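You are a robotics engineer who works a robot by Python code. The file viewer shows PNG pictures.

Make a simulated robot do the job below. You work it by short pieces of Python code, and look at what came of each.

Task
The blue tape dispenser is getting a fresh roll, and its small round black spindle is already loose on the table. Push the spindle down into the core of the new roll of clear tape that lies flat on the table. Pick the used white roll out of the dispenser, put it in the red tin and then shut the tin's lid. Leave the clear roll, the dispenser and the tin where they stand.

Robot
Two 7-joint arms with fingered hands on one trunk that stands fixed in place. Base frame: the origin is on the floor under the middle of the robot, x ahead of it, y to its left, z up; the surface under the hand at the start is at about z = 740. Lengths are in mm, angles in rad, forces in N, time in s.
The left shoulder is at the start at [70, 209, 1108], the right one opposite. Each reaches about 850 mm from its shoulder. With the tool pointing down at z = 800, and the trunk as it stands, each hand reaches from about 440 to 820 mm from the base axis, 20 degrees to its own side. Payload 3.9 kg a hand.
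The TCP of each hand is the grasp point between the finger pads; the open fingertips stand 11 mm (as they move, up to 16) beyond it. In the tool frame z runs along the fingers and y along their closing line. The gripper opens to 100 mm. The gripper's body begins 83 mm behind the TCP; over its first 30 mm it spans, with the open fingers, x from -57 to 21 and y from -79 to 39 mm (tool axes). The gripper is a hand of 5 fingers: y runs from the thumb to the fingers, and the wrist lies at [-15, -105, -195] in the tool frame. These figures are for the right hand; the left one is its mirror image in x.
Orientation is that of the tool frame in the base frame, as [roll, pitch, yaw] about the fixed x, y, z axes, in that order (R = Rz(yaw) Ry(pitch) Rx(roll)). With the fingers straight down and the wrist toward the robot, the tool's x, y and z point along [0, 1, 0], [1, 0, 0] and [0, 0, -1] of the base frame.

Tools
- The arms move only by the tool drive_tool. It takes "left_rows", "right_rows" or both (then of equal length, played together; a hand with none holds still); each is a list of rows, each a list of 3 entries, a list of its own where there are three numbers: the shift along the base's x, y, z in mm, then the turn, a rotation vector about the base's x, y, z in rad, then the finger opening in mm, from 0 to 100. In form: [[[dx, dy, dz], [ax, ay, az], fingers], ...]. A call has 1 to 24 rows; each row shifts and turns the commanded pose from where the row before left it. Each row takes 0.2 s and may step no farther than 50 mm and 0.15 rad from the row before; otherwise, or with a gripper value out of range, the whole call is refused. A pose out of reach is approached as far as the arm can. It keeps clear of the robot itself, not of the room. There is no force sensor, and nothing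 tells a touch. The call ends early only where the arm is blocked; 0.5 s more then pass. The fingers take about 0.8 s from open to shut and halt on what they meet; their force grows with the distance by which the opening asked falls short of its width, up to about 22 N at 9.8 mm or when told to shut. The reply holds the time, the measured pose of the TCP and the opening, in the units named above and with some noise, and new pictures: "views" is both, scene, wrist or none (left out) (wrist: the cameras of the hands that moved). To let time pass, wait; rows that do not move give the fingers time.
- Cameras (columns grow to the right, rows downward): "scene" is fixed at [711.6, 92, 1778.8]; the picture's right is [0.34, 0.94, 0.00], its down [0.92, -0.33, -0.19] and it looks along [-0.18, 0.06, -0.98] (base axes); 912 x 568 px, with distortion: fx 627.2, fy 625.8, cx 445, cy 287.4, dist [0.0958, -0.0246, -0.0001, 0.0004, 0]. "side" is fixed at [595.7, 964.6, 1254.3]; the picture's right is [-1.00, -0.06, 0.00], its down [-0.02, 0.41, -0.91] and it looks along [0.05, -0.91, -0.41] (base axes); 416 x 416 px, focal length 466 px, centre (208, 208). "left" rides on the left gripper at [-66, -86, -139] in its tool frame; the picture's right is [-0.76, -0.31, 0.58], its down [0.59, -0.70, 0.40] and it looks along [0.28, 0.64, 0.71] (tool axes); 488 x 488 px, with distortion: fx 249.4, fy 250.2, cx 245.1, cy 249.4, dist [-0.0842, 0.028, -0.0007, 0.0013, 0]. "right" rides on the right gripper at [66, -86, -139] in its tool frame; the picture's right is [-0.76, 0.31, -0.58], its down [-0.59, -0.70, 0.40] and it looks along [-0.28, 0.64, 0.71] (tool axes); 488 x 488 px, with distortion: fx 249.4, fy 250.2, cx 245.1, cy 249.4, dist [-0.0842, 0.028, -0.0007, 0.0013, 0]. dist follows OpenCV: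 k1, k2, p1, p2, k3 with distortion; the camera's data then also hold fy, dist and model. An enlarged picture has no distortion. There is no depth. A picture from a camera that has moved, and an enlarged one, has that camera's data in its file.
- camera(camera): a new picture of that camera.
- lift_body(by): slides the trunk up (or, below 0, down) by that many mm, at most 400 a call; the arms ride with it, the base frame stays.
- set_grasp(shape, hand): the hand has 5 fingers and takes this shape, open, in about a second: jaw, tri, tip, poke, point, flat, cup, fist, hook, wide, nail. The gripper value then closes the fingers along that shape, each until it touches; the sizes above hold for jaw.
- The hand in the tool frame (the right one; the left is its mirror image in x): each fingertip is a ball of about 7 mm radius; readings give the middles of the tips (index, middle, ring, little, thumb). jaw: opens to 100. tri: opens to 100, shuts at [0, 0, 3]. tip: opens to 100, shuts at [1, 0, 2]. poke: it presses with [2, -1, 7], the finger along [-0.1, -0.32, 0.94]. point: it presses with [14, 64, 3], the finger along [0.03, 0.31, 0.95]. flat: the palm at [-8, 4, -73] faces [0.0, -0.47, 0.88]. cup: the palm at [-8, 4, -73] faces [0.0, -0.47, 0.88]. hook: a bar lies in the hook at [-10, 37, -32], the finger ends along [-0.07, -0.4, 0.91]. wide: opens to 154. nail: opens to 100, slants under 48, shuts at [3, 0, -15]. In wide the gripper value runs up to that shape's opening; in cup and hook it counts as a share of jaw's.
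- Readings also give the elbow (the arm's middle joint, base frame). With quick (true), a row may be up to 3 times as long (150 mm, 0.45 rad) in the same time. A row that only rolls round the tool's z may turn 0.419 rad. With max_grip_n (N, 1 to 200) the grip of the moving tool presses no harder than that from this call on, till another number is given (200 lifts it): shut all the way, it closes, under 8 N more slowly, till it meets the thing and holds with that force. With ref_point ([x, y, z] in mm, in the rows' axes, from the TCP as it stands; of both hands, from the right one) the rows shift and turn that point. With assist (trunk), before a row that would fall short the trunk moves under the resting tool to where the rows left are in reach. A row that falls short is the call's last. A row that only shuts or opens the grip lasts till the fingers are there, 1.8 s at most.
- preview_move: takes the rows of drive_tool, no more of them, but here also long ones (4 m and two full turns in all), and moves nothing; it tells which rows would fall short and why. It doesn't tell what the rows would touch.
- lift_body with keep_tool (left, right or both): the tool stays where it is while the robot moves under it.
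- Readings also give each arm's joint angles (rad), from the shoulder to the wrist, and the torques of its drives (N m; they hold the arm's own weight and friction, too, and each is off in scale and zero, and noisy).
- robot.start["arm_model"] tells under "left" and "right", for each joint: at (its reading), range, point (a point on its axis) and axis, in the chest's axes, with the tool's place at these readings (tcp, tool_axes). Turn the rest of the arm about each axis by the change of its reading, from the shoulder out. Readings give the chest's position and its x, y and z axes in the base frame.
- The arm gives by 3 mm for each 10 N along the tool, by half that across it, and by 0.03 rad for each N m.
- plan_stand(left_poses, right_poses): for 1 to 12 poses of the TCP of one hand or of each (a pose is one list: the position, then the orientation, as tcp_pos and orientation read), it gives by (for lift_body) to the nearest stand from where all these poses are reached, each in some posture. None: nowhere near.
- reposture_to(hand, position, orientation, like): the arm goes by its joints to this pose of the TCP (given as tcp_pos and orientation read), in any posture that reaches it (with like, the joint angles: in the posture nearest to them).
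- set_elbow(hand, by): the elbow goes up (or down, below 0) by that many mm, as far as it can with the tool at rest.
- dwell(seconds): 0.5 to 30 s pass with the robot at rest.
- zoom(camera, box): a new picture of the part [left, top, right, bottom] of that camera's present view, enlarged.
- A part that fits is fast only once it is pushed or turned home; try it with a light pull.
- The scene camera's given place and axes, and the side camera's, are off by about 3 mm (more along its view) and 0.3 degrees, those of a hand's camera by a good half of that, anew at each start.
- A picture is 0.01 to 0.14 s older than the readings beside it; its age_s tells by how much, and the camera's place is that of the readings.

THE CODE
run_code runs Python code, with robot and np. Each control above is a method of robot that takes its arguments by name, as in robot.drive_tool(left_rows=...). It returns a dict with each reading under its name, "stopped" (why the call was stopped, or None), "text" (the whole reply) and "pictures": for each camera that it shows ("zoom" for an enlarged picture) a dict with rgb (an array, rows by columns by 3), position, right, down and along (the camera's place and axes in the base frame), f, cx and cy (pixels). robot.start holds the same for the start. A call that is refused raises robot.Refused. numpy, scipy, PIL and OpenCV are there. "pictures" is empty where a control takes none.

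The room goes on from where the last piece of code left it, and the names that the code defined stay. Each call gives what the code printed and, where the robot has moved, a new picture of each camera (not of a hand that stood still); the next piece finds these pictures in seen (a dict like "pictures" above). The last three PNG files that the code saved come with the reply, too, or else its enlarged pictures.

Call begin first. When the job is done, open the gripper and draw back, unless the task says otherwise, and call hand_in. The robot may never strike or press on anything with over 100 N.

Request:
begin()

```text
The code runs in /workdir/runs/start0.
clock: 0.0
left_tcp_pos: [432.2, 438.7, 1064.4]
left_orientation: [-3.139, 0.001, 1.883]
left_width: 100.0
left_shape: jaw
left_fingertips: [[-6.0, 55.5, 0.2], [10.4, 57.9, 4.6], [28.0, 58.1, -0.2], [43.0, 53.2, -21.5], [-0.7, -58.4, 2.8]]
left_joint angles: [2.96, -0.215, -0.833, 2.093, 1.147, -0.773, -0.871]
left_joint torques: [8.5, -4.7, -2.6, -7.68, 0.25, 0.34, -0.1]
left_elbow: [143.9, 173.1, 1385.3]
right_tcp_pos: [511.2, -0.4, 1108.1]
right_orientation: [3.14, 0.001, 1.879]
right_width: 99.7
right_shape: jaw
right_fingertips: [[5.7, 55.4, 0.1], [-10.7, 57.1, 3.9], [-28.3, 57.0, -0.3], [-42.6, 52.6, -20.8], [0.7, -58.9, 2.3]]
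right_joint angles: [2.74, 0.393, 0.84, 1.836, 1.843, 0.984, -2.588]
right_joint torques: [11.41, 2.26, 4.18, -6.33, -0.53, -0.54, -0.08]
right_elbow: [194.9, -295.7, 1351.8]
trunk travel left (down, up): [-750.0, 90.0]
chest position: [-0.7, 0.1, 1108.7]
chest axes: [[1.0, 0.0, 0.0], [0.0, 1.0, 0.0], [0.0, 0.0, 1.0]]
at 0 s; pictures: scene, right, left, side
```

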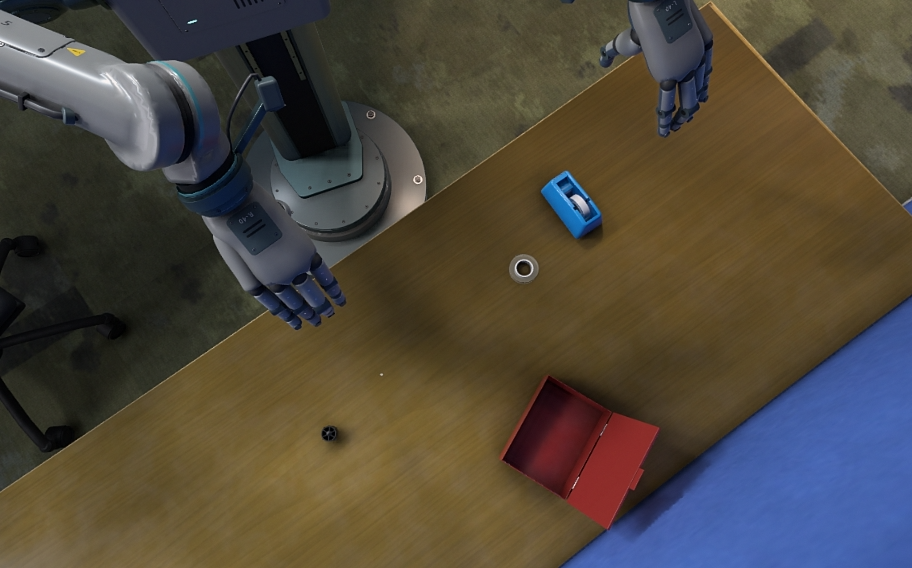

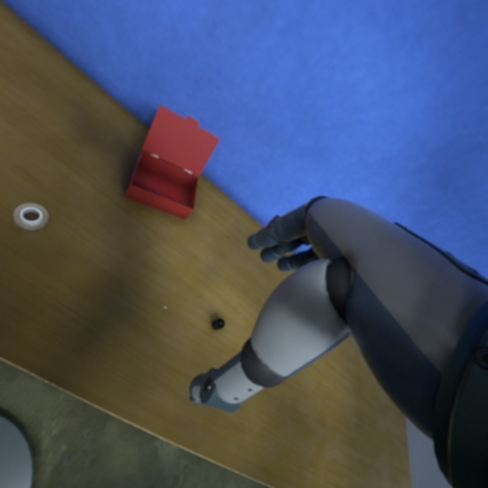

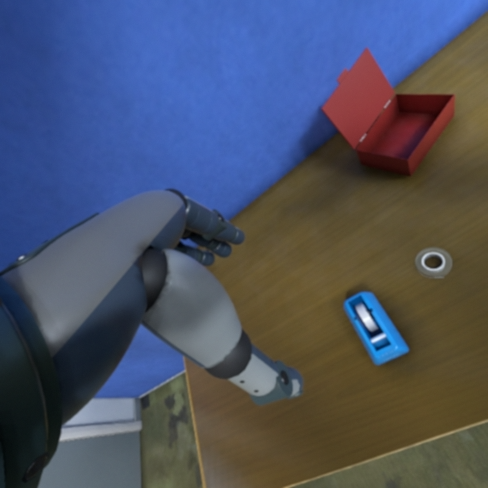

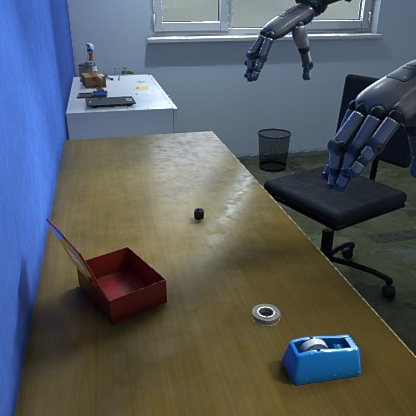

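```python
from PIL import Image
import cv2
print(robot.start.keys())
for k,v in robot.start['pictures'].items():
    print(k,{a:(b if a!='rgb' else b.shape) for a,b in v.items()})
print(robot.start['arm_model'])
Z={}
for n,b in dict(sp=[300,405,360,465],roll=[494,238,554,298],disp=[520,155,620,255]).items():
    r=robot.zoom(camera='scene',box=b); Z[n]=r['pictures']['zoom']
    print({a:(b if a!='rgb' else b.shape) for a,b in Z[n].items()})
```

```text
dict_keys(['stopped', 'text', 'clock', 'left_tcp_pos', 'left_orientation', 'left_width', 'left_shape', 'left_fingertips', 'left_joint angles', 'left_joint torques', 'left_elbow', 'right_tcp_pos', 'right_orientation', 'right_width', 'right_shape', 'right_fingertips', 'right_joint angles', 'right_joint torques', 'right_elbow', 'trunk travel left (down, up)', 'chest position', 'chest axes', 'pictures', 'arm_model'])
scene {'position': array([ 711.6,   92. , 1778.8]), 'right': array([0.3386, 0.9409, 0.    ]), 'down': array([ 0.9236, -0.3323, -0.1911]), 'along': array([-0.1798,  0.0647, -0.9816]), 'f': 627.2, 'cx': 445.0, 'cy': 287.4, 'fy': 625.8, 'dist': array([ 0.0958, -0.0246, -0.0001,  0.0004,  0.    ]), 'model': 'radial', 'age_s': 0.026, 'rgb': (568, 912, 3)}
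right {'position': array([ 410.3,   37.1, 1247.7]), 'right': array([ 0.5225, -0.6271,  0.5777]), 'down': array([-0.4891, -0.7754, -0.3993]), 'along': array([ 0.6984, -0.0739, -0.7119]), 'f': 249.4, 'cx': 245.1, 'cy': 249.4, 'fy': 250.2, 'dist': array([-0.0842,  0.028 , -0.0007,  0.0013,  0.    ]), 'model': 'radial', 'age_s': 0.04, 'rgb': (488, 488, 3)}
left {'position': array([ 371.6,  350.3, 1203.7]), 'right': array([-0.0618, -0.8142, -0.5773]), 'down': array([-0.8489,  0.3472, -0.3987]), 'along': array([ 0.525 ,  0.4654, -0.7126]), 'f': 249.4, 'cx': 245.1, 'cy': 249.4, 'fy': 250.2, 'dist': array([-0.0842,  0.028 , -0.0007,  0.0013,  0.    ]), 'model': 'radial', 'age_s': 0.02, 'rgb': (488, 488, 3)}
side {'position': array([ 595.7,  964.6, 1254.3]), 'right': array([-0.9983, -0.0583,  0.    ]), 'down': array([-0.0241,  0.4126, -0.9106]), 'along': array([ 0.0531, -0.909 , -0.4133]), 'f': 465.5, 'cx': 208.0, 'cy': 208.0, 'age_s': 0.041, 'rgb': (416, 416, 3)}
{'left': {'at': [2.96008, -0.2138, -0.83182, 2.09282, 1.14598, -0.77231, -0.87022], 'range': [[-1.15192, 2.96706], [-0.40143, 2.56563], [-2.56563, 2.56563], [0.03491, 2.51327], [-2.86234, 2.86234], [-2.86234, 2.86234], [-3.00197, 3.00197]], 'point': [[70.0, 139.5, 0.0], [70.0, 208.7, 0.0], [85.2, 190.4, 83.1], [141.3, 169.0, 277.9], [211.2, 253.1, 254.5], [328.2, 420.8, 151.2], [359.7, 430.9, 107.3]], 'axis': [[0.0, -1.0, 0.0], [-0.9836, 0.0, 0.1806], [-0.1764, 0.2123, -0.9612], [-0.7012, 0.6582, 0.2741], [-0.5108, -0.732, 0.4509], [0.3871, -0.462, 0.7979], [-0.5732, -0.1836, 0.7986]], 'slides': [False, False, False, False, False, False, False], 'tcp': [432.9, 438.6, -43.7], 'tool_axes': [[-0.3052, 0.9523, -0.0001], [0.9523, 0.3052, 0.0001], [0.0001, -0.0001, -1.0]]}, 'right': {'at': [2.74052, 0.39252, 0.8395, 1.83661,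 1.84324, 0.98367, -2.5878], 'range': [[-1.15192, 2.96706], [-0.40143, 2.56563], [-2.56563, 2.56563], [0.03491, 2.51327], [-2.86234, 2.86234], [-2.86234, 2.86234], [-3.00197, 3.00197]], 'point': [[70.0, -139.5, 0.0], [70.0, -208.8, 0.0], [101.2, -241.8, 73.5], [195.5, -298.6, 245.1], [276.7, -221.8, 245.6], [415.5, -46.8, 194.7], [447.1, -36.7, 150.8]], 'axis': [[0.0, -1.0, 0.0], [0.9206, 0.0, -0.3904], [0.3607, -0.3825, 0.8506], [-0.5855, 0.617, 0.5258], [0.6057, 0.7641, -0.2221], [-0.2828, 0.6831, -0.6734], [0.5745, 0.1838, -0.7976]], 'slides': [False, False, False, False, False, False, False], 'tcp': [511.4, -0.3, -0.1], 'tool_axes': [[-0.3043, 0.9526, 0.0003], [0.9526, 0.3043, 0.0017], [0.0015, 0.0008, -1.0]]}}
{'position': array([ 711.6,   92. , 1778.8]), 'right': array([0.3386, 0.9409, 0.    ]), 'down': array([ 0.9236, -0.3323, -0.1911]), 'along': array([-0.1798,  0.0647, -0.9816]), 'f': 6028.0, 'cx': 1552.5, 'cy': -1124.2, 'age_s': 0.026, 'rgb': (572, 912, 3)}
{'position': array([ 711.6,   92. , 1778.8]), 'right': array([0.3386, 0.9409, 0.    ]), 'down': array([ 0.9236, -0.3323, -0.1911]), 'along': array([-0.1798,  0.0647, -0.9816]), 'f': 5972.1, 'cx': -294.7, 'cy': 470.7, 'age_s': 0.026, 'rgb': (572, 912, 3)}
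{'position': array([ 711.6,   92. , 1778.8]), 'right': array([0.3386, 0.9409, 0.    ]), 'down': array([ 0.9236, -0.3323, -0.1911]), 'along': array([-0.1798,  0.0647, -0.9816]), 'f': 3596.6, 'cx': -255.9, 'cy': 756.4, 'age_s': 0.026, 'rgb': (572, 912, 3)}
at 0 s; pictures: 002_zoom.png, 003_zoom.png, 004_zoom.png
```

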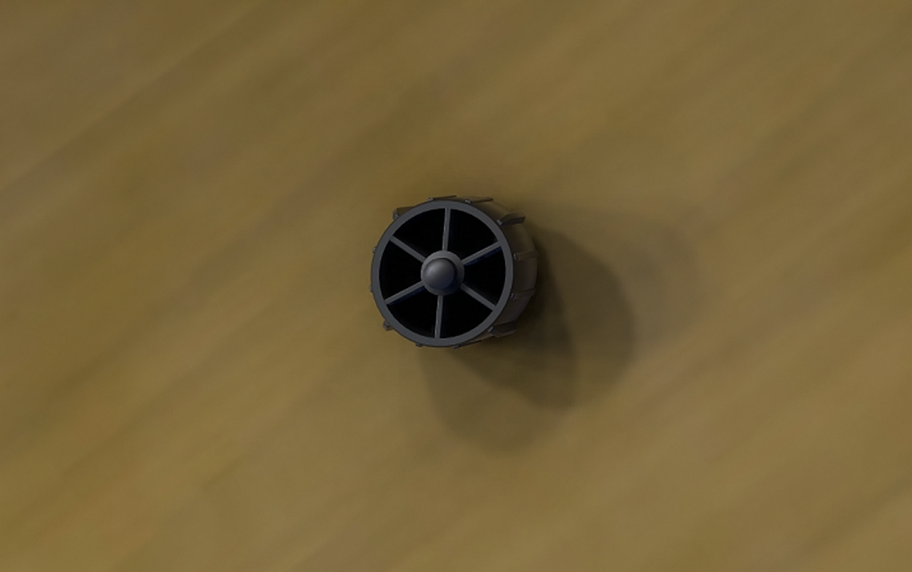

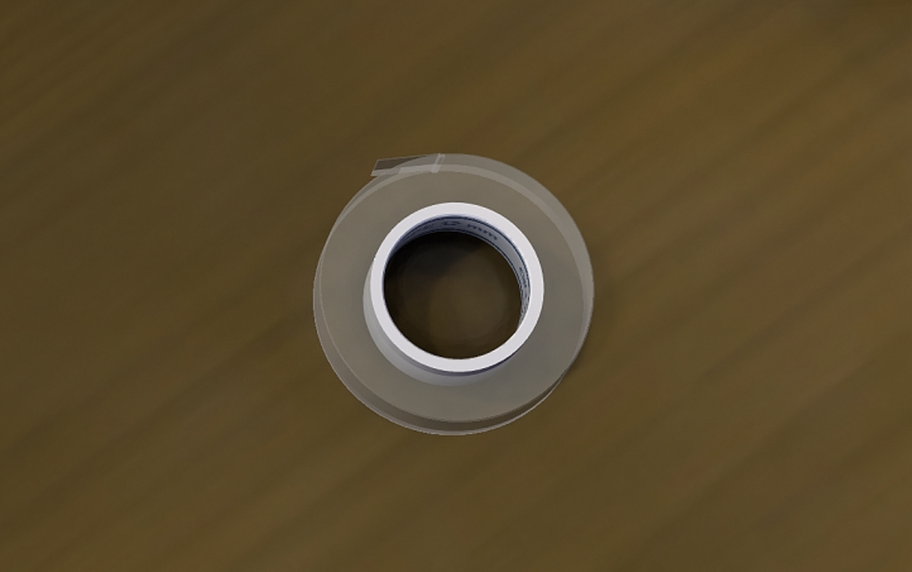

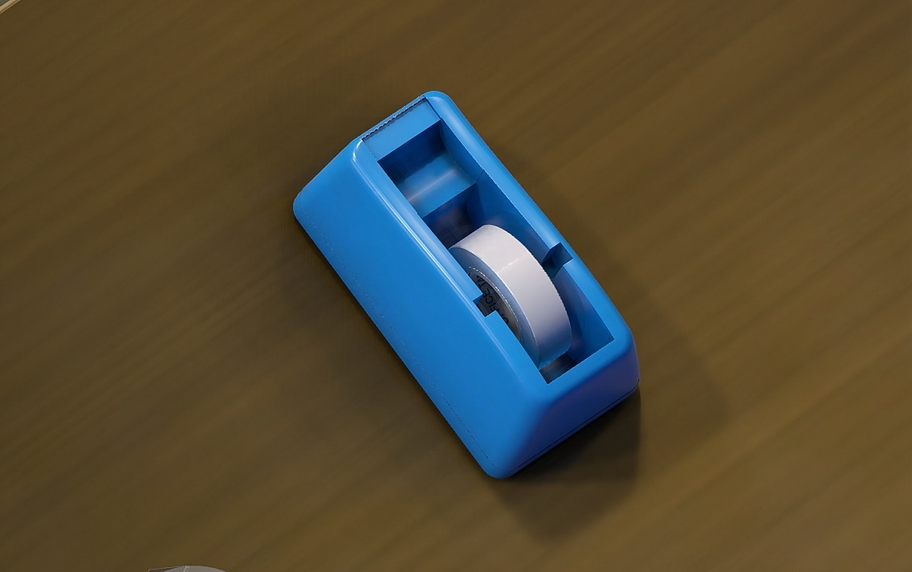

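```python
for n,b in dict(s_sp=[180,195,220,235],s_roll=[240,290,290,340],s_disp=[272,315,372,395]).items():
    r=robot.zoom(camera='side',box=b); Z[n]=r['pictures']['zoom']
    print({a:(b if a!='rgb' else b.shape) for a,b in Z[n].items()})
```

```text
{'position': array([ 595.7,  964.6, 1254.3]), 'right': array([-0.9983, -0.0583,  0.    ]), 'down': array([-0.0241,  0.4126, -0.9106]), 'along': array([ 0.0531, -0.909 , -0.4133]), 'f': 4841.3, 'cx': 291.2, 'cy': 135.2, 'age_s': 0.041, 'rgb': (416, 416, 3)}
{'position': array([ 595.7,  964.6, 1254.3]), 'right': array([-0.9983, -0.0583,  0.    ]), 'down': array([-0.0241,  0.4126, -0.9106]), 'along': array([ 0.0531, -0.909 , -0.4133]), 'f': 3873.1, 'cx': -266.2, 'cy': -682.2, 'age_s': 0.041, 'rgb': (416, 416, 3)}
{'position': array([ 595.7,  964.6, 1254.3]), 'right': array([-0.9983, -0.0583,  0.    ]), 'down': array([-0.0241,  0.4126, -0.9106]), 'along': array([ 0.0531, -0.909 , -0.4133]), 'f': 1936.5, 'cx': -266.2, 'cy': -403.5, 'age_s': 0.041, 'rgb': (416, 416, 3)}
at 0 s; pictures: 005_zoom.png, 006_zoom.png, 007_zoom.png
```

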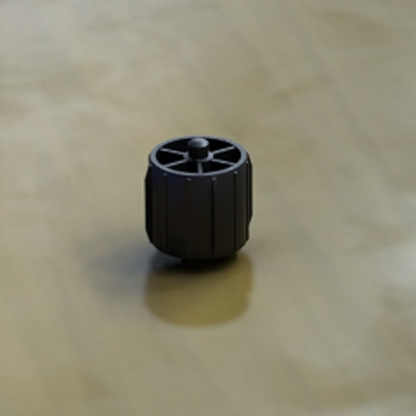

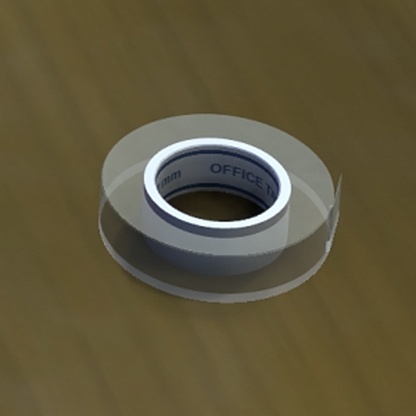

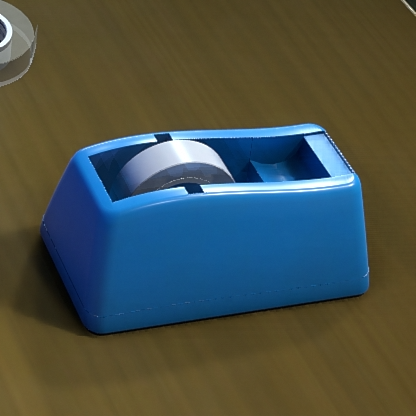

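```python
for n,c,b in [('tin','scene',[480,360,680,540]),('s_tin','side',[35,205,185,335]),('l_disp','left',[330,280,420,370])]:
    r=robot.zoom(camera=c,box=b); Z[n]=r['pictures']['zoom']
    print({a:(b if a!='rgb' else b.shape) for a,b in Z[n].items()})
```

```text
{'position': array([ 711.6,   92. , 1778.8]), 'right': array([0.3386, 0.9409, 0.    ]), 'down': array([ 0.9236, -0.3323, -0.1911]), 'along': array([-0.1798,  0.0647, -0.9816]), 'f': 2016.5, 'cx': 28.0, 'cy': -230.7, 'age_s': 0.026, 'rgb': (572, 912, 3)}
{'position': array([ 595.7,  964.6, 1254.3]), 'right': array([-0.9983, -0.0583,  0.    ]), 'down': array([-0.0241,  0.4126, -0.9106]), 'along': array([ 0.0531, -0.909 , -0.4133]), 'f': 1291.0, 'cx': 479.8, 'cy': 36.1, 'age_s': 0.041, 'rgb': (416, 416, 3)}
{'position': array([ 371.6,  350.3, 1203.7]), 'right': array([-0.0618, -0.8142, -0.5773]), 'down': array([-0.8489,  0.3472, -0.3987]), 'along': array([ 0.525 ,  0.4654, -0.7126]), 'f': 1245.2, 'cx': -428.0, 'cy': -148.7, 'age_s': 0.02, 'rgb': (488, 488, 3)}
at 0 s; pictures: 008_zoom.png, 009_zoom.png, 010_zoom.png
```

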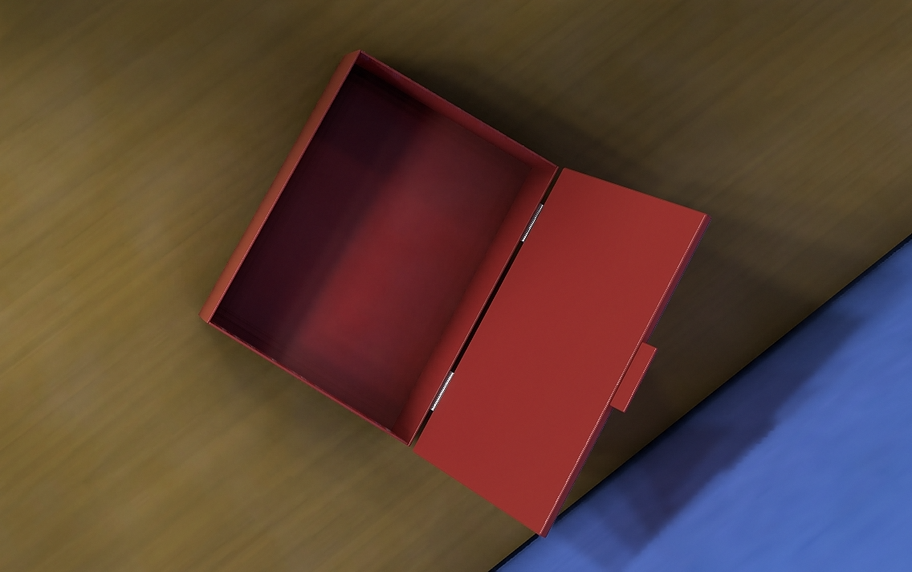

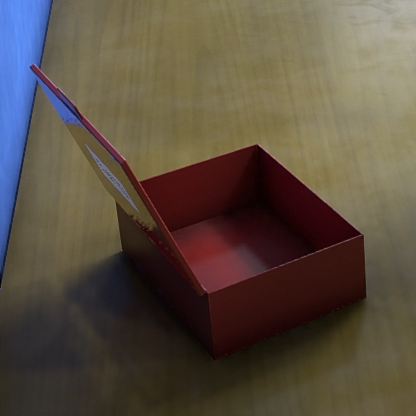

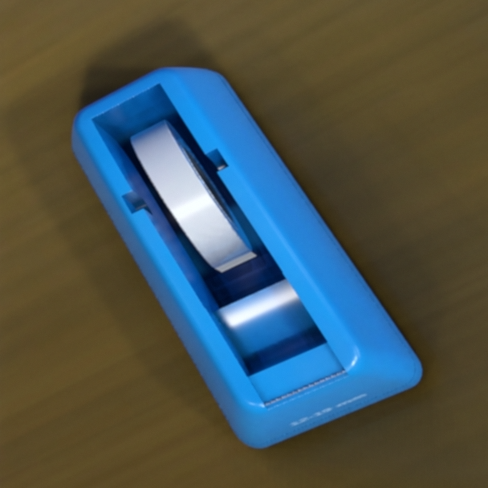

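```python
from scipy.spatial.transform import Rotation as Rot
np.set_printoptions(precision=2,suppress=True,linewidth=160)
def ray(p,u,v):
    fy=p.get('fy',p['f'])
    if 'dist' in p and p['dist'] is not None:
        K=np.array([[p['f'],0,p['cx']],[0,fy,p['cy']],[0,0,1.]])
        x,y=cv2.undistortPoints(np.array([[[u,v]]],float),K,np.array(p['dist'],float))[0,0]
    else:
        x=(u-p['cx'])/p['f']; y=(v-p['cy'])/fy
    d=np.array(p['along'])+x*np.array(p['right'])+y*np.array(p['down'])
    return np.array(p['position'],float),d/np.linalg.norm(d)
def onz(p,u,v,z):
    o,d=ray(p,u,v); return o+d*(z-o[2])/d[2]
def tri(*obs):
    A=np.zeros((3,3));b=np.zeros(3);rs=[]
    for p,u,v in obs:
        o,d=ray(p,u,v);M=np.eye(3)-np.outer(d,d);A+=M;b+=M@o;rs.append((o,M))
    X=np.linalg.solve(A,b)
    return X,np.array([np.linalg.norm(M@(X-o)) for o,M in rs])
def proj(p,X):
    X=np.atleast_2d(X)-np.array(p['position'])
    c=np.stack([X@p['right'],X@p['down'],X@p['along']],1)
    fy=p.get('fy',p['f'])
    K=np.array([[p['f'],0,p['cx']],[0,fy,p['cy']],[0,0,1.]])
    D=np.array(p['dist'],float) if p.get('dist') is not None else np.zeros(5)
    return cv2.projectPoints(c.reshape(-1,1,3),np.zeros(3),np.zeros(3),K,D)[0].reshape(-1,2)
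print('spindle pin top',tri((Z['sp'],438,273),(Z['s_sp'],198,142)))
print('spindle top face',tri((Z['sp'],442,273),(Z['s_sp'],198,156)))
print('roll top',tri((Z['roll'],457,287),(Z['s_roll'],217.5,183)))
for n,a,b in [('tin near-left',(359,51),(363,235)),('tin near right',(208,321),(258,145)),('tin hinge left',(558,168),(208,294)),('lid left',(708,215),(125,163)),('lid right',(545,537),(33,66))]:
    print(n,tri((Z['tin'],*a),(Z['s_tin'],*b)))
print('disp',tri((Z['disp'],547,383),(Z['s_disp'],89,156),(Z['l_disp'],160,83)))
print('disp',tri((Z['disp'],614,339),(Z['s_disp'],113,201),(Z['l_disp'],92,119)))
print('disp',tri((Z['disp'],378,162),(Z['s_disp'],304,136),(Z['l_disp'],328,342)))
print('disp',tri((Z['disp'],441,120),(Z['s_disp'],331,177),(Z['l_disp'],250,375)))
```

```text
spindle pin top (array([681.81, -91.08, 771.74]), array([2., 2.]))
spindle top face (array([681.88, -91.15, 768.  ]), array([2.04, 2.04]))
roll top (array([535.32, 295.28, 753.02]), array([2.16, 2.16]))
tin near-left (array([714.52, 261.01, 790.58]), array([1.8, 1.8]))
tin near right (array([808.28, 146.85, 790.52]), array([1.91, 1.91]))
tin hinge left (array([798.86, 330.32, 790.65]), array([1.77, 1.77]))
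lid left (array([829.2 , 357.4 , 896.25]), array([1.85, 1.85]))
lid right (array([925.57, 241.26, 897.25]), array([2.31, 2.31]))
disp (array([503.56, 409.71, 786.19]), array([2.1 , 2.79, 2.37]))
disp (array([497.79, 432.73, 786.21]), array([2.24, 2.76, 2.32]))
disp (array([423.48, 389.9 , 782.22]), array([2.52, 3.03, 2.52]))
disp (array([418.13, 411.86, 782.46]), array([2.29, 2.58, 2.43]))
at 0 s; pictures: none, as the robot has not moved
```

```python
def show(r,h):
    print(h,'pos',r[h+'_tcp_pos'],'ori',r[h+'_orientation'],'w',r[h+'_width'],r[h+'_shape'],'stopped',r['stopped'])
    print('  tips',r[h+'_fingertips'])
r=robot.set_grasp(shape='tri',hand='right');show(r,'right')
r=robot.set_grasp(shape='tip',hand='left');show(r,'left')
for w in (60,40,25,12):
    r=robot.drive_tool(left_rows=[[[0,0,0],[0,0,0],w]],right_rows=[[[0,0,0],[0,0,0],w]]);show(r,'right');show(r,'left')
print(r['text'])
r=robot.zoom(camera='side',box=[220,0,340,120])
r=robot.zoom(camera='side',box=[296,70,416,190])
```

```text
right pos [511.1, -0.4, 1108.1] ori [3.14, 0.001, 1.879] w 99.8 tri stopped None
  tips [[8.5, 55.2, -0.2], [-9.1, 56.7, 4.0], [-23.1, -14.8, -35.8], [-35.1, -14.2, -43.2], [0.7, -58.9, 2.3]]
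left pos [432.1, 438.7, 1064.5] ori [-3.139, 0.001, 1.883] w 100.0 tip stopped None
  tips [[-1.3, 54.6, 0.3], [9.4, -11.3, -29.4], [24.0, -14.9, -35.1], [34.3, -13.2, -42.9], [-0.7, -58.4, 2.8]]
right pos [511.1, -0.4, 1108.1] ori [3.14, 0.001, 1.879] w 59.2 tri stopped None
  tips [[8.0, 37.9, 3.6], [-9.2, 36.4, 4.2], [-23.5, -17.1, -41.0], [-33.3, -15.8, -48.7], [0.1, -36.9, 2.6]]
left pos [432.2, 438.7, 1064.5] ori [-3.139, 0.001, 1.883] w 55.6 tip stopped None
  tips [[0.7, 37.0, 3.5], [8.7, -11.8, -32.5], [23.6, -17.2, -41.0], [33.2, -15.7, -49.3], [0.4, -38.1, 3.7]]
right pos [511.1, -0.4, 1108.1] ori [3.14, 0.001, 1.879] w 40.5 tri stopped None
  tips [[7.6, 27.7, 4.0], [-8.8, 27.7, 3.1], [-23.3, -17.2, -41.1], [-33.6, -15.7, -48.4], [0.4, -26.9, 3.2]]
left pos [432.2, 438.8, 1064.5] ori [-3.139, 0.001, 1.883] w 31.7 tip stopped None
  tips [[-0.7, 27.1, 4.3], [9.2, -11.8, -31.6], [23.6, -17.2, -41.0], [33.7, -15.7, -48.6], [1.2, -26.9, 2.8]]
right pos [511.1, -0.4, 1108.1] ori [3.14, 0.001, 1.879] w 26.7 tri stopped None
  tips [[9.7, 20.5, 3.8], [-9.9, 19.7, 3.4], [-23.3, -17.2, -41.1], [-33.2, -16.2, -49.1], [0.1, -19.8, 1.8]]
left pos [432.2, 438.7, 1064.5] ori [-3.139, 0.001, 1.883] w 24.2 tip stopped None
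  tips [[0.7, 19.6, 4.4], [9.3, -12.1, -32.8], [23.6, -17.2, -41.0], [33.1, -15.1, -49.1], [-0.2, -20.6, 2.0]]
right pos [511.1, -0.4, 1108.1] ori [3.14, 0.001, 1.879] w 11.6 tri stopped None
  tips [[7.8, 11.4, 3.5], [-8.4, 11.4, 3.1], [-23.9, -16.7, -43.1], [-33.1, -15.9, -51.1], [0.1, -10.1, 2.7]]
left pos [432.2, 438.7, 1064.5] ori [-3.139, 0.001, 1.883] w 18.2 tip stopped None
  tips [[-1.1, 13.0, 3.1], [9.0, -10.8, -33.4], [23.4, -17.1, -40.6], [33.1, -15.1, -49.1], [-0.2, -13.3, 2.8]]
clock: 11.4
left_tcp_pos: [432.2, 438.7, 1064.5]
left_orientation: [-3.139, 0.001, 1.883]
left_width: 18.2
left_shape: tip
left_fingertips: [[-1.1, 13.0, 3.1], [9.0, -10.8, -33.4], [23.4, -17.1, -40.6], [33.1, -15.1, -49.1], [-0.2, -13.3, 2.8]]
left_joint angles: [2.96, -0.215, -0.833, 2.093, 1.147, -0.771, -0.871]
left_joint torques: [8.42, -4.54, -2.55, -7.65, 0.24, 0.31, -0.08]
left_elbow: [143.9, 173.1, 1385.3]
right_tcp_pos: [511.1, -0.4, 1108.1]
right_orientation: [3.14, 0.001, 1.879]
right_width: 11.6
right_shape: tri
right_fingertips: [[7.8, 11.4, 3.5], [-8.4, 11.4, 3.1], [-23.9, -16.7, -43.1], [-33.1, -15.9, -51.1], [0.1, -10.1, 2.7]]
right_joint angles: [2.74, 0.393, 0.84, 1.836, 1.843, 0.984, -2.588]
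right_joint torques: [11.37, 2.0, 4.13, -6.36, -0.55, -0.53, -0.07]
right_elbow: [194.9, -299.0, 1353.7]
left joints allow a turn about the tool's z of: [4.887, -0.175]
right joints allow a turn about the tool's z of: [1.396, -0.349]
trunk travel left (down, up): [-750.0, 90.0]
chest position: [-0.7, 0.1, 1108.7]
chest axes: [[1.0, 0.0, 0.0], [0.0, 1.0, 0.0], [0.0, 0.0, 1.0]]
at 12 s; pictures: scene, right, left, side, 017_zoom.png, 018_zoom.png
```

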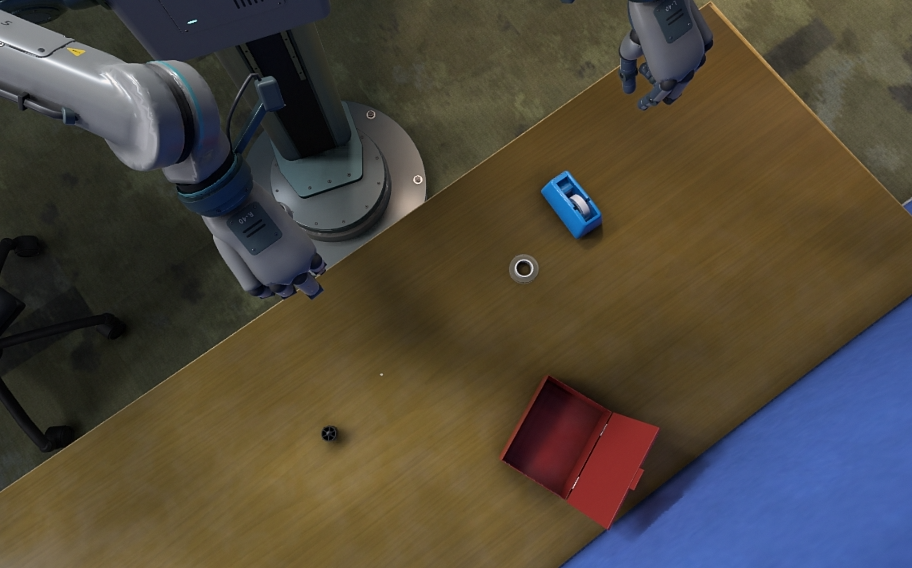

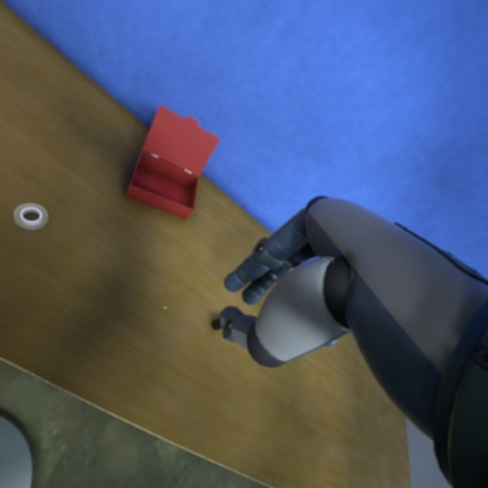

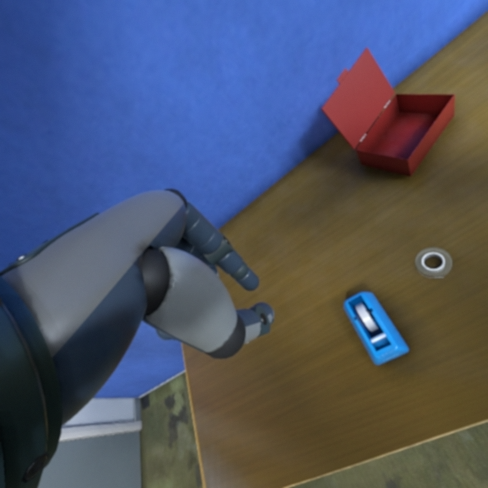

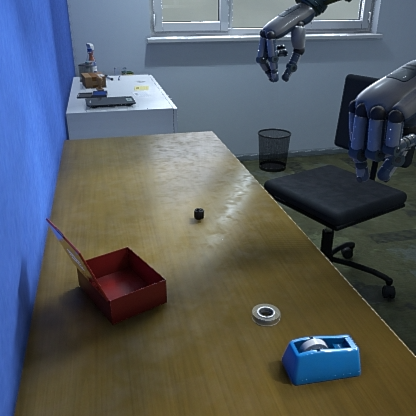

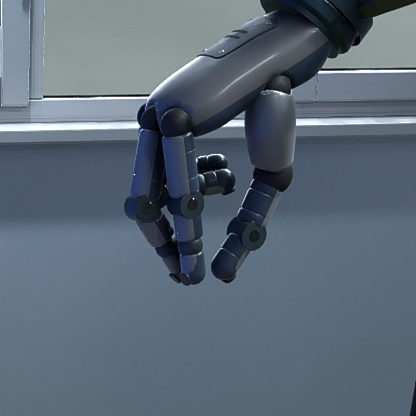

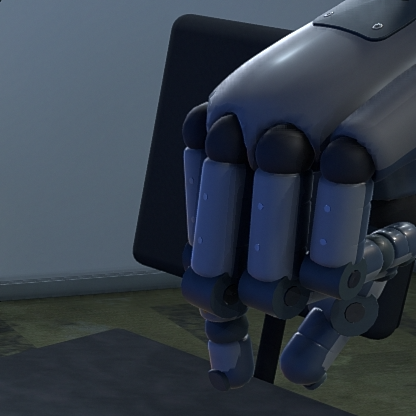

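```python
def Rof(o): return Rot.from_euler('xyz',o)
def down(az):  # tool down, y axis at azimuth az (rad)
    return Rot.from_euler('xyz',[np.pi,0,az+np.pi/2])
CMD={}
LAST={'r':r}
def sync(r,h,w=None):
    CMD[h]=dict(p=np.array(r[h+'_tcp_pos'],float),R=Rof(r[h+'_orientation']),w=(CMD[h]['w'] if w is None else w))
r=robot.dwell(seconds=0.5)
sync(r,'left',12);sync(r,'right',12)
def mkrows(h,p=None,R=None,w=None,step=30,astep=0.1,n=None):
    c=CMD[h]
    p=c['p'] if p is None else np.array(p,float); R=c['R'] if R is None else R; w=c['w'] if w is None else w
    dp=p-c['p']; rv=(R*c['R'].inv()).as_rotvec()
    if n is None: n=int(max(1,np.ceil(np.linalg.norm(dp)/step),np.ceil(np.linalg.norm(rv)/astep)))
    return [[(dp/n).tolist(),(rv/n).tolist(),float(w)] for i in range(n)],p,R,w
def go(h,p=None,R=None,w=None,step=30,astep=0.1,n=None,quiet=False,**kw):
    rows,p,R,w=mkrows(h,p,R,w,step,astep,n)
    for i in range(0,len(rows),24):
        r=robot.drive_tool(**{h+'_rows':rows[i:i+24]},**kw)
        if r['stopped']:
            print('STOPPED',r['stopped']); print(r['text']); sync(r,h,w); LAST['r']=r; raise RuntimeError('stopped')
    CMD[h]=dict(p=p,R=R,w=w); LAST['r']=r
    if not quiet: rep(r,h)
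    return r
def rep(r,h):
    c=CMD[h];m=np.array(r[h+'_tcp_pos']);e=(Rof(r[h+'_orientation'])*c['R'].inv()).as_rotvec()
    print(h,'at',m,'err',m-c['p'],'rot err(mrad)',e*1000,'w',r[h+'_width'],'tq',r[h+'_joint torques'])
def prev(h,*poses):
    c=CMD[h];p0=c['p'];R0=c['R'];rows=[]
    for p,R in poses:
        rows.append([(np.array(p)-p0).tolist(),(R*R0.inv()).as_rotvec().tolist(),float(c['w'])]);p0=np.array(p,float);R0=R
    print(robot.preview_move(**{h+'_rows':rows})['text'])
def tips(r,h):
    return np.array(r[h+'_tcp_pos'])+Rof(r[h+'_orientation']).apply(np.array(r[h+'_fingertips']))
prev('right',([682,-91,850],down(0.3)),([682,-91,760],down(0.3)),([682,-91,850],down(0.3)),([535,295,850],down(0.8)),([535,295,760],down(0.8)))
prev('left',([460,411,900],down(0.25)),([480,416,780],down(0.25)))
```

```text
every row is in reach
right fingertips at the last pose, as now bent (base frame): [[538.0, 311.0, 756.0], [551.0, 298.0, 756.0], [541.0, 266.0, 801.0], [549.0, 261.0, 809.0], [526.0, 285.0, 757.0]]
every row is in reach
left fingertips at the last pose, as now bent (base frame): [[494.0, 418.0, 777.0], [467.0, 422.0, 812.0], [459.0, 434.0, 821.0], [457.0, 444.0, 829.0], [467.0, 413.0, 777.0]]
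at 14 s; pictures: scene, side
```

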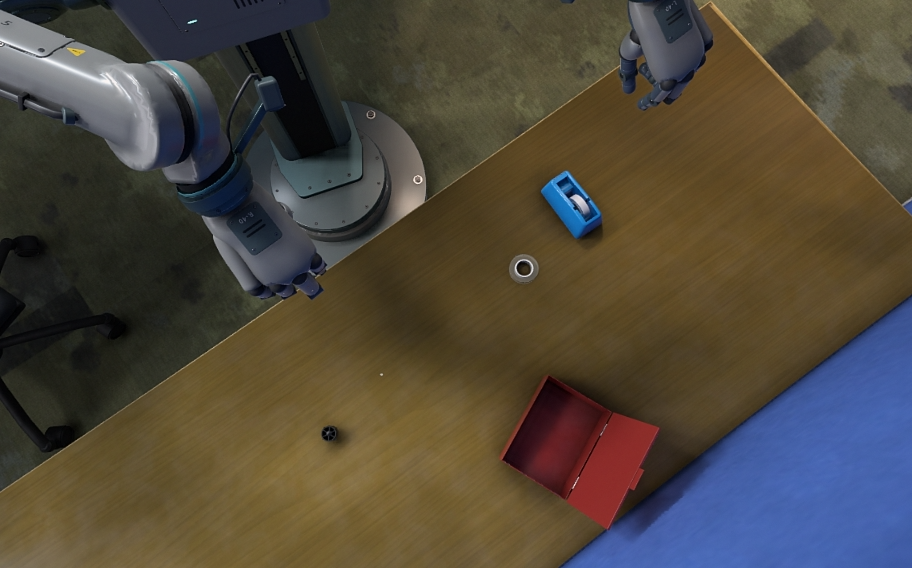

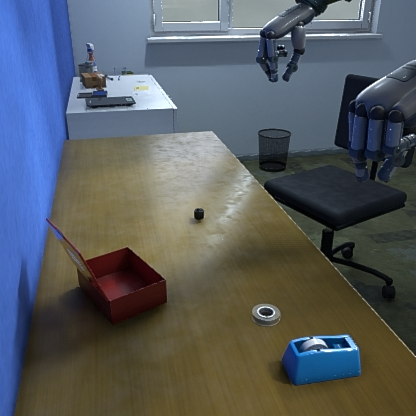

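```python
def snap(cam,X,half=25):
    p=robot.camera(camera=cam)['pictures'][cam]
    u,v=proj(p,X)[0]
    H,W=p['rgb'].shape[:2]
    b=[int(max(0,u-half)),int(max(0,v-half)),int(min(W,u+half)),int(min(H,v+half))]
    z=robot.zoom(camera=cam,box=b)['pictures']['zoom']
    print(cam,'box',b,'X projects to',proj(z,X)[0])
    return z
SP=np.array([682,-91,768.])
go('right',[682,-91,900],down(0.3),60)
go('right',[682,-91,815],down(0.3),60,step=20)
Z['a']=snap('right',SP,40)
go('right',[682,-91,815],down(-0.3),60,step=20)
Z['b']=snap('right',SP,40)
go('right',[682,-91,815],down(1.0),60,step=20)
Z['c']=snap('right',SP,40)
```

```text
right at [683.  -91.9 900.9] err [ 1.  -0.9  0.9] rot err(mrad) [1.8  4.32 2.21] w 60.6 tq [18.16, 0.8, 5.41, -3.91, -0.43, -0.63, -0.05]
right at [683.8 -90.  816. ] err [1.8 1.  1. ] rot err(mrad) [2.39 2.41 2.21] w 60.6 tq [18.59, 0.17, 4.89, -3.92, -0.41, -0.54, -0.04]
right box [168, 273, 248, 353] X projects to [250.29 244.68]
right at [681.3 -91.3 816. ] err [-0.7 -0.3  1. ] rot err(mrad) [0.47 1.52 3.2 ] w 60.6 tq [17.74, 1.27, 2.89, -5.42, -0.5, -0.09, -0.12]
right box [167, 274, 247, 354] X projects to [249.83 242.17]
right at [683.2 -91.6 814.3] err [ 1.2 -0.6 -0.7] rot err(mrad) [  -0.32    3.29 -493.79] w 60.6 tq [17.9, -0.06, 6.29, -2.4, -0.15, -0.66, -0.03]
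right box [166, 274, 246, 354] X projects to [252.93 239.97]
at 25 s; pictures: scene, right, side, 027_zoom.png, 030_zoom.png, 033_zoom.png
```

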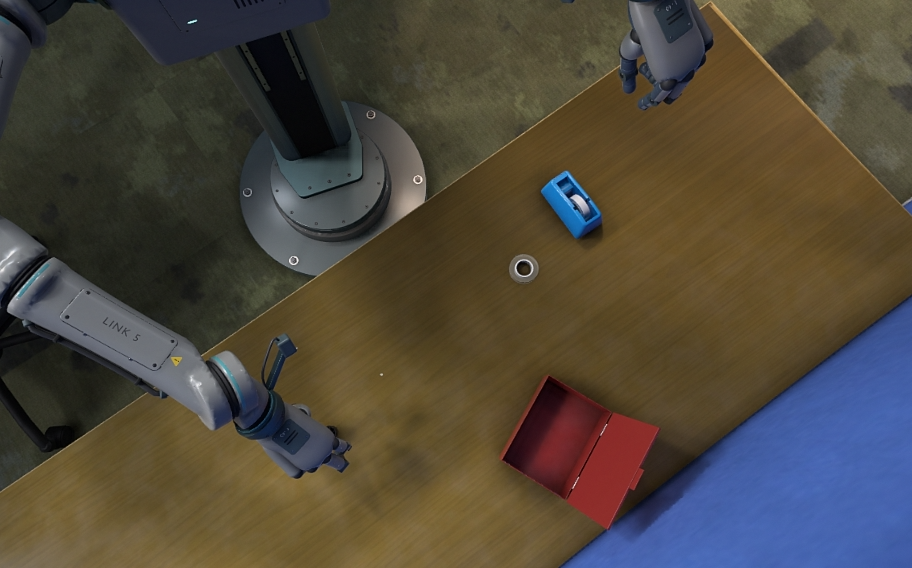

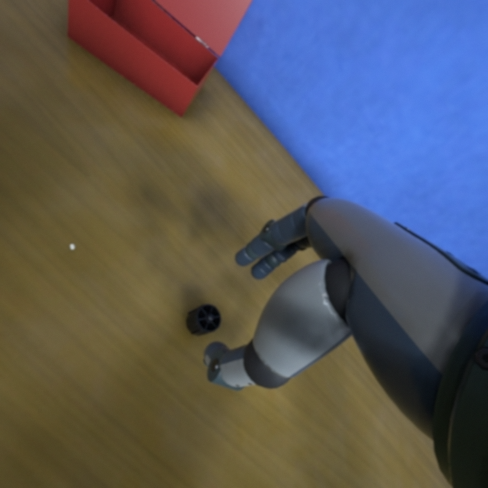

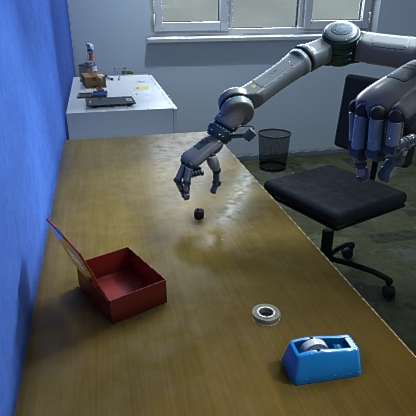

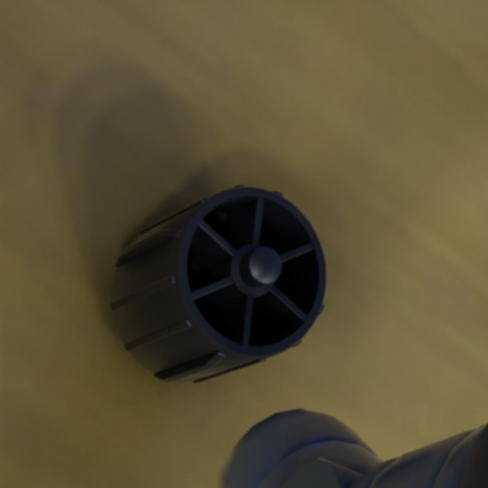

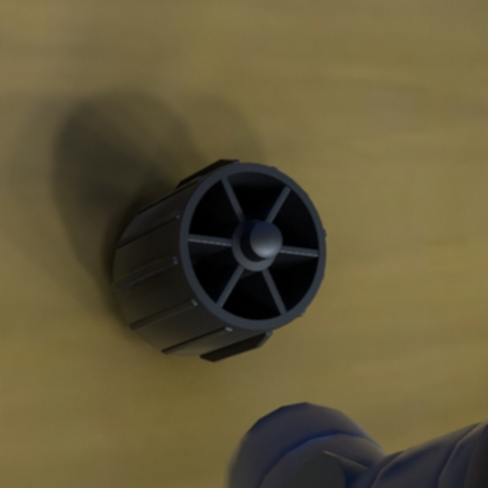

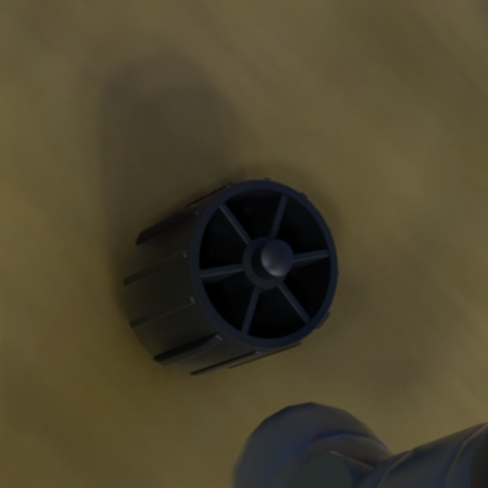

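```python
print(LAST['r']['text'])
print('face',tri((Z['a'],255,270),(Z['b'],255,246),(Z['c'],267,263)))
print('pin',tri((Z['a'],265,265),(Z['b'],265,240),(Z['c'],277,258)))
print('face+scene+side',tri((Z['a'],255,270),(Z['b'],255,246),(Z['c'],267,263),(Z['s_sp'],198,156)))
for k,u,v in [('a',255,270),('b',255,246),('c',267,263),('sp',442,273),('s_sp',198,156)]:
    print(k,onz(Z[k],u,v,766),onz(Z[k],u,v,768))
```

```text
clock: 24.5
left_tcp_pos: [432.1, 439.2, 1064.6]
left_orientation: [-3.139, 0.001, 1.883]
left_width: 20.3
left_shape: tip
left_fingertips: [[-1.1, 13.0, 3.1], [9.3, -12.6, -31.8], [23.4, -17.1, -40.6], [33.1, -15.1, -49.1], [-0.2, -13.6, 2.5]]
left_joint angles: [2.96, -0.215, -0.833, 2.091, 1.145, -0.773, -0.867]
left_joint torques: [8.2, -4.16, -2.42, -7.47, 0.29, 0.39, -0.15]
left_elbow: [143.9, 173.1, 1385.3]
right_tcp_pos: [683.2, -91.6, 814.3]
right_orientation: [-3.139, -0.002, 2.077]
right_width: 60.6
right_shape: tri
right_fingertips: [[9.3, 36.5, 4.4], [-9.3, 36.1, 4.4], [-24.3, -17.3, -41.8], [-34.6, -14.5, -49.3], [0.6, -38.2, 3.3]]
right_joint angles: [1.758, 0.487, 0.967, 1.267, 1.576, 0.593, -3.012]
right_joint torques: [17.9, -0.06, 6.29, -2.4, -0.15, -0.66, -0.03]
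right_elbow: [334.5, -321.0, 1136.3]
right hand out of reach, approached as far as the arm can: row 10 (row 10: joint 7 at its end (1 is at the shoulder); short by 0.0 mm and 0.087 rad)
right joints allow a turn about the tool's z of: [0.0, 0.0]
trunk travel left (down, up): [-750.0, 90.0]
chest position: [-0.9, 0.5, 1108.4]
chest axes: [[1.0, 0.0, 0.0002], [0.0, 1.0, -0.0004], [-0.0002, 0.0004, 1.0]]
face (array([683.98, -95.11, 762.21]), array([0.78, 0.57, 1.23]))
pin (array([684.16, -95.08, 765.09]), array([0.81, 0.47, 1.17]))
face+scene+side (array([681.29, -93.85, 766.97]), array([0.71, 1.59, 1.53, 1.23]))
a [681.1  -94.33 766.  ] [680.04 -93.89 768.  ]
b [682.29 -92.82 766.  ] [681.64 -91.86 768.  ]
c [683.23 -94.96 766.  ] [682.1  -94.74 768.  ]
sp [683.86 -91.29 766.  ] [683.91 -90.93 768.  ]
s_sp [680.22 -95.89 766.  ] [679.87 -91.55 768.  ]
at 25 s; pictures: none, as the robot has not moved
```

```python
def go(h,p=None,R=None,w=None,step=30,astep=0.1,n=None,quiet=False,**kw):
    rows,p,R,w=mkrows(h,p,R,w,step,astep,n)
    for i in range(0,len(rows),24):
        r=robot.drive_tool(**{h+'_rows':rows[i:i+24]},**kw)
        LAST['r']=r
        if r['stopped'] or 'out of reach' in r['text'] or 'short' in r['text']:
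            print('STOPPED',r['stopped']); print(r['text']); sync(r,h,w); raise RuntimeError('stopped')
    CMD[h]=dict(p=p,R=R,w=w)
    if not quiet: rep(r,h)
    return r
sync(LAST['r'],'right',60)
def snap(cam,X,half=25):
    rr=robot.camera(camera=cam);p=rr['pictures'][cam]
    u,v=proj(p,X)[0]
    H,W=p['rgb'].shape[:2]
    b=[int(max(0,u-half)),int(max(0,v-half)),int(min(W,u+half)),int(min(H,v+half))]
    z=robot.zoom(camera=cam,box=b)['pictures']['zoom']
    z['cam']=cam; z['full']=p
    print(cam,'box',b,'X projects to',proj(z,X)[0])
    return z
go('right',[682,-91,880],down(0.3))
go('right',[535,295,880],down(0.8))
go('right',[535,295,830],down(0.8))
print(LAST['r']['text'])
RO=np.array([535,293,753.])
Z['ra']=snap('right',RO,40)
go('right',[535,295,830],down(0.1))
Z['rb']=snap('right',RO,40)
go('right',[535,295,830],down(-0.6))
Z['rc']=snap('right',RO,40)
```

```text
right at [680.4 -89.3 881.1] err [-1.6  1.7  1.1] rot err(mrad) [ 1.36 -4.39  3.2 ] w 60.6 tq [17.95, 0.55, 6.67, -3.32, -0.31, -0.43, -0.11]
right at [533.7 297.1 880.5] err [-1.3  2.1  0.5] rot err(mrad) [ 3.97 -1.07 -1.8 ] w 60.6 tq [15.24, 3.54, 5.28, -3.18, -0.49, -0.61, -0.06]
right at [534.4 297.6 830.5] err [-0.6  2.6  0.5] rot err(mrad) [ 6.8  -1.03 -1.81] w 60.6 tq [15.31, 1.76, 4.95, -3.19, -0.5, -0.64, -0.03]
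clock: 31.8
left_tcp_pos: [432.1, 438.8, 1064.5]
left_orientation: [-3.139, 0.001, 1.883]
left_width: 20.3
left_shape: tip
left_fingertips: [[-1.1, 13.0, 3.1], [9.3, -12.6, -31.8], [23.4, -17.1, -40.6], [33.1, -15.1, -49.1], [-0.2, -13.6, 2.5]]
left_joint angles: [2.96, -0.213, -0.831, 2.093, 1.145, -0.773, -0.869]
left_joint torques: [8.34, -4.33, -2.58, -7.64, 0.26, 0.32, -0.14]
left_elbow: [143.9, 173.1, 1385.3]
right_tcp_pos: [534.4, 297.6, 830.5]
right_orientation: [3.136, -0.004, 2.369]
right_width: 60.6
right_shape: tri
right_fingertips: [[9.3, 36.5, 4.4], [-9.3, 36.1, 4.4], [-24.3, -17.3, -41.8], [-34.6, -14.5, -49.3], [0.6, -38.2, 3.3]]
right_joint angles: [1.698, -0.377, 1.079, 0.923, 1.422, 0.759, -2.7]
right_joint torques: [15.31, 1.76, 4.95, -3.19, -0.5, -0.64, -0.03]
right_elbow: [327.0, -80.4, 1127.9]
right joints allow a turn about the tool's z of: [0.0, 0.0]
trunk travel left (down, up): [-750.0, 90.0]
chest position: [-0.8, 0.2, 1108.4]
chest axes: [[1.0, 0.0, 0.0001], [0.0, 1.0, -0.0001], [-0.0001, 0.0001, 1.0]]
right box [151, 284, 231, 364] X projects to [254.74 242.38]
STOPPED None
clock: 33.7
left_tcp_pos: [432.4, 438.9, 1064.4]
left_orientation: [-3.139, 0.001, 1.883]
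left_width: 20.3
left_shape: tip
left_fingertips: [[-1.1, 13.0, 3.1], [9.3, -12.6, -31.8], [23.4, -17.1, -40.6], [33.1, -15.1, -49.1], [-0.2, -13.6, 2.5]]
left_joint angles: [2.962, -0.215, -0.831, 2.093, 1.143, -0.773, -0.867]
left_joint torques: [8.4, -4.72, -2.6, -7.79, 0.22, 0.3, -0.13]
left_elbow: [143.9, 173.1, 1385.3]
right_tcp_pos: [536.0, 294.7, 830.4]
right_orientation: [3.134, 0.002, 1.95]
right_width: 60.6
right_shape: tri
right_fingertips: [[9.3, 36.5, 4.4], [-9.3, 36.1, 4.4], [-24.3, -17.3, -41.8], [-34.6, -14.5, -49.3], [0.6, -38.2, 3.3]]
right_joint angles: [1.506, -0.405, 1.354, 0.892, 0.714, 1.218, -2.342]
right_joint torques: [15.03, -0.42, 5.19, -0.56, -0.64, -0.51, -0.11]
right_elbow: [320.8, -68.1, 1081.7]
right hand out of reach, approached as far as the arm can: row 5 (row 5: the arm would meet the robot's body; short by 1.0 mm and 0.087 rad)
right joints allow a turn about the tool's z of: [0.0, -0.524]
trunk travel left (down, up): [-750.0, 90.0]
chest position: [-0.0, 0.4, 1108.3]
chest axes: [[1.0, 0.0, -0.0002], [0.0, 1.0, -0.0001], [0.0002, 0.0001, 1.0]]
Traceback (most recent call last):
  File "code9", line 28, in <module>
    go('right',[535,295,830],down(0.1))
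    ~~^^^^^^^^^^^^^^^^^^^^^^^^^^^^^^^^^
  File "code9", line 8, in go
    print('STOPPED',r['stopped']); print(r['text']); sync(r,h,w); raise RuntimeError('stopped')
                                                                  ^^^^^^^^^^^^^^^^^^^^^^^^^^^^^
RuntimeError: stopped
at 34 s; pictures: scene, right, side, 039_zoom.png
```

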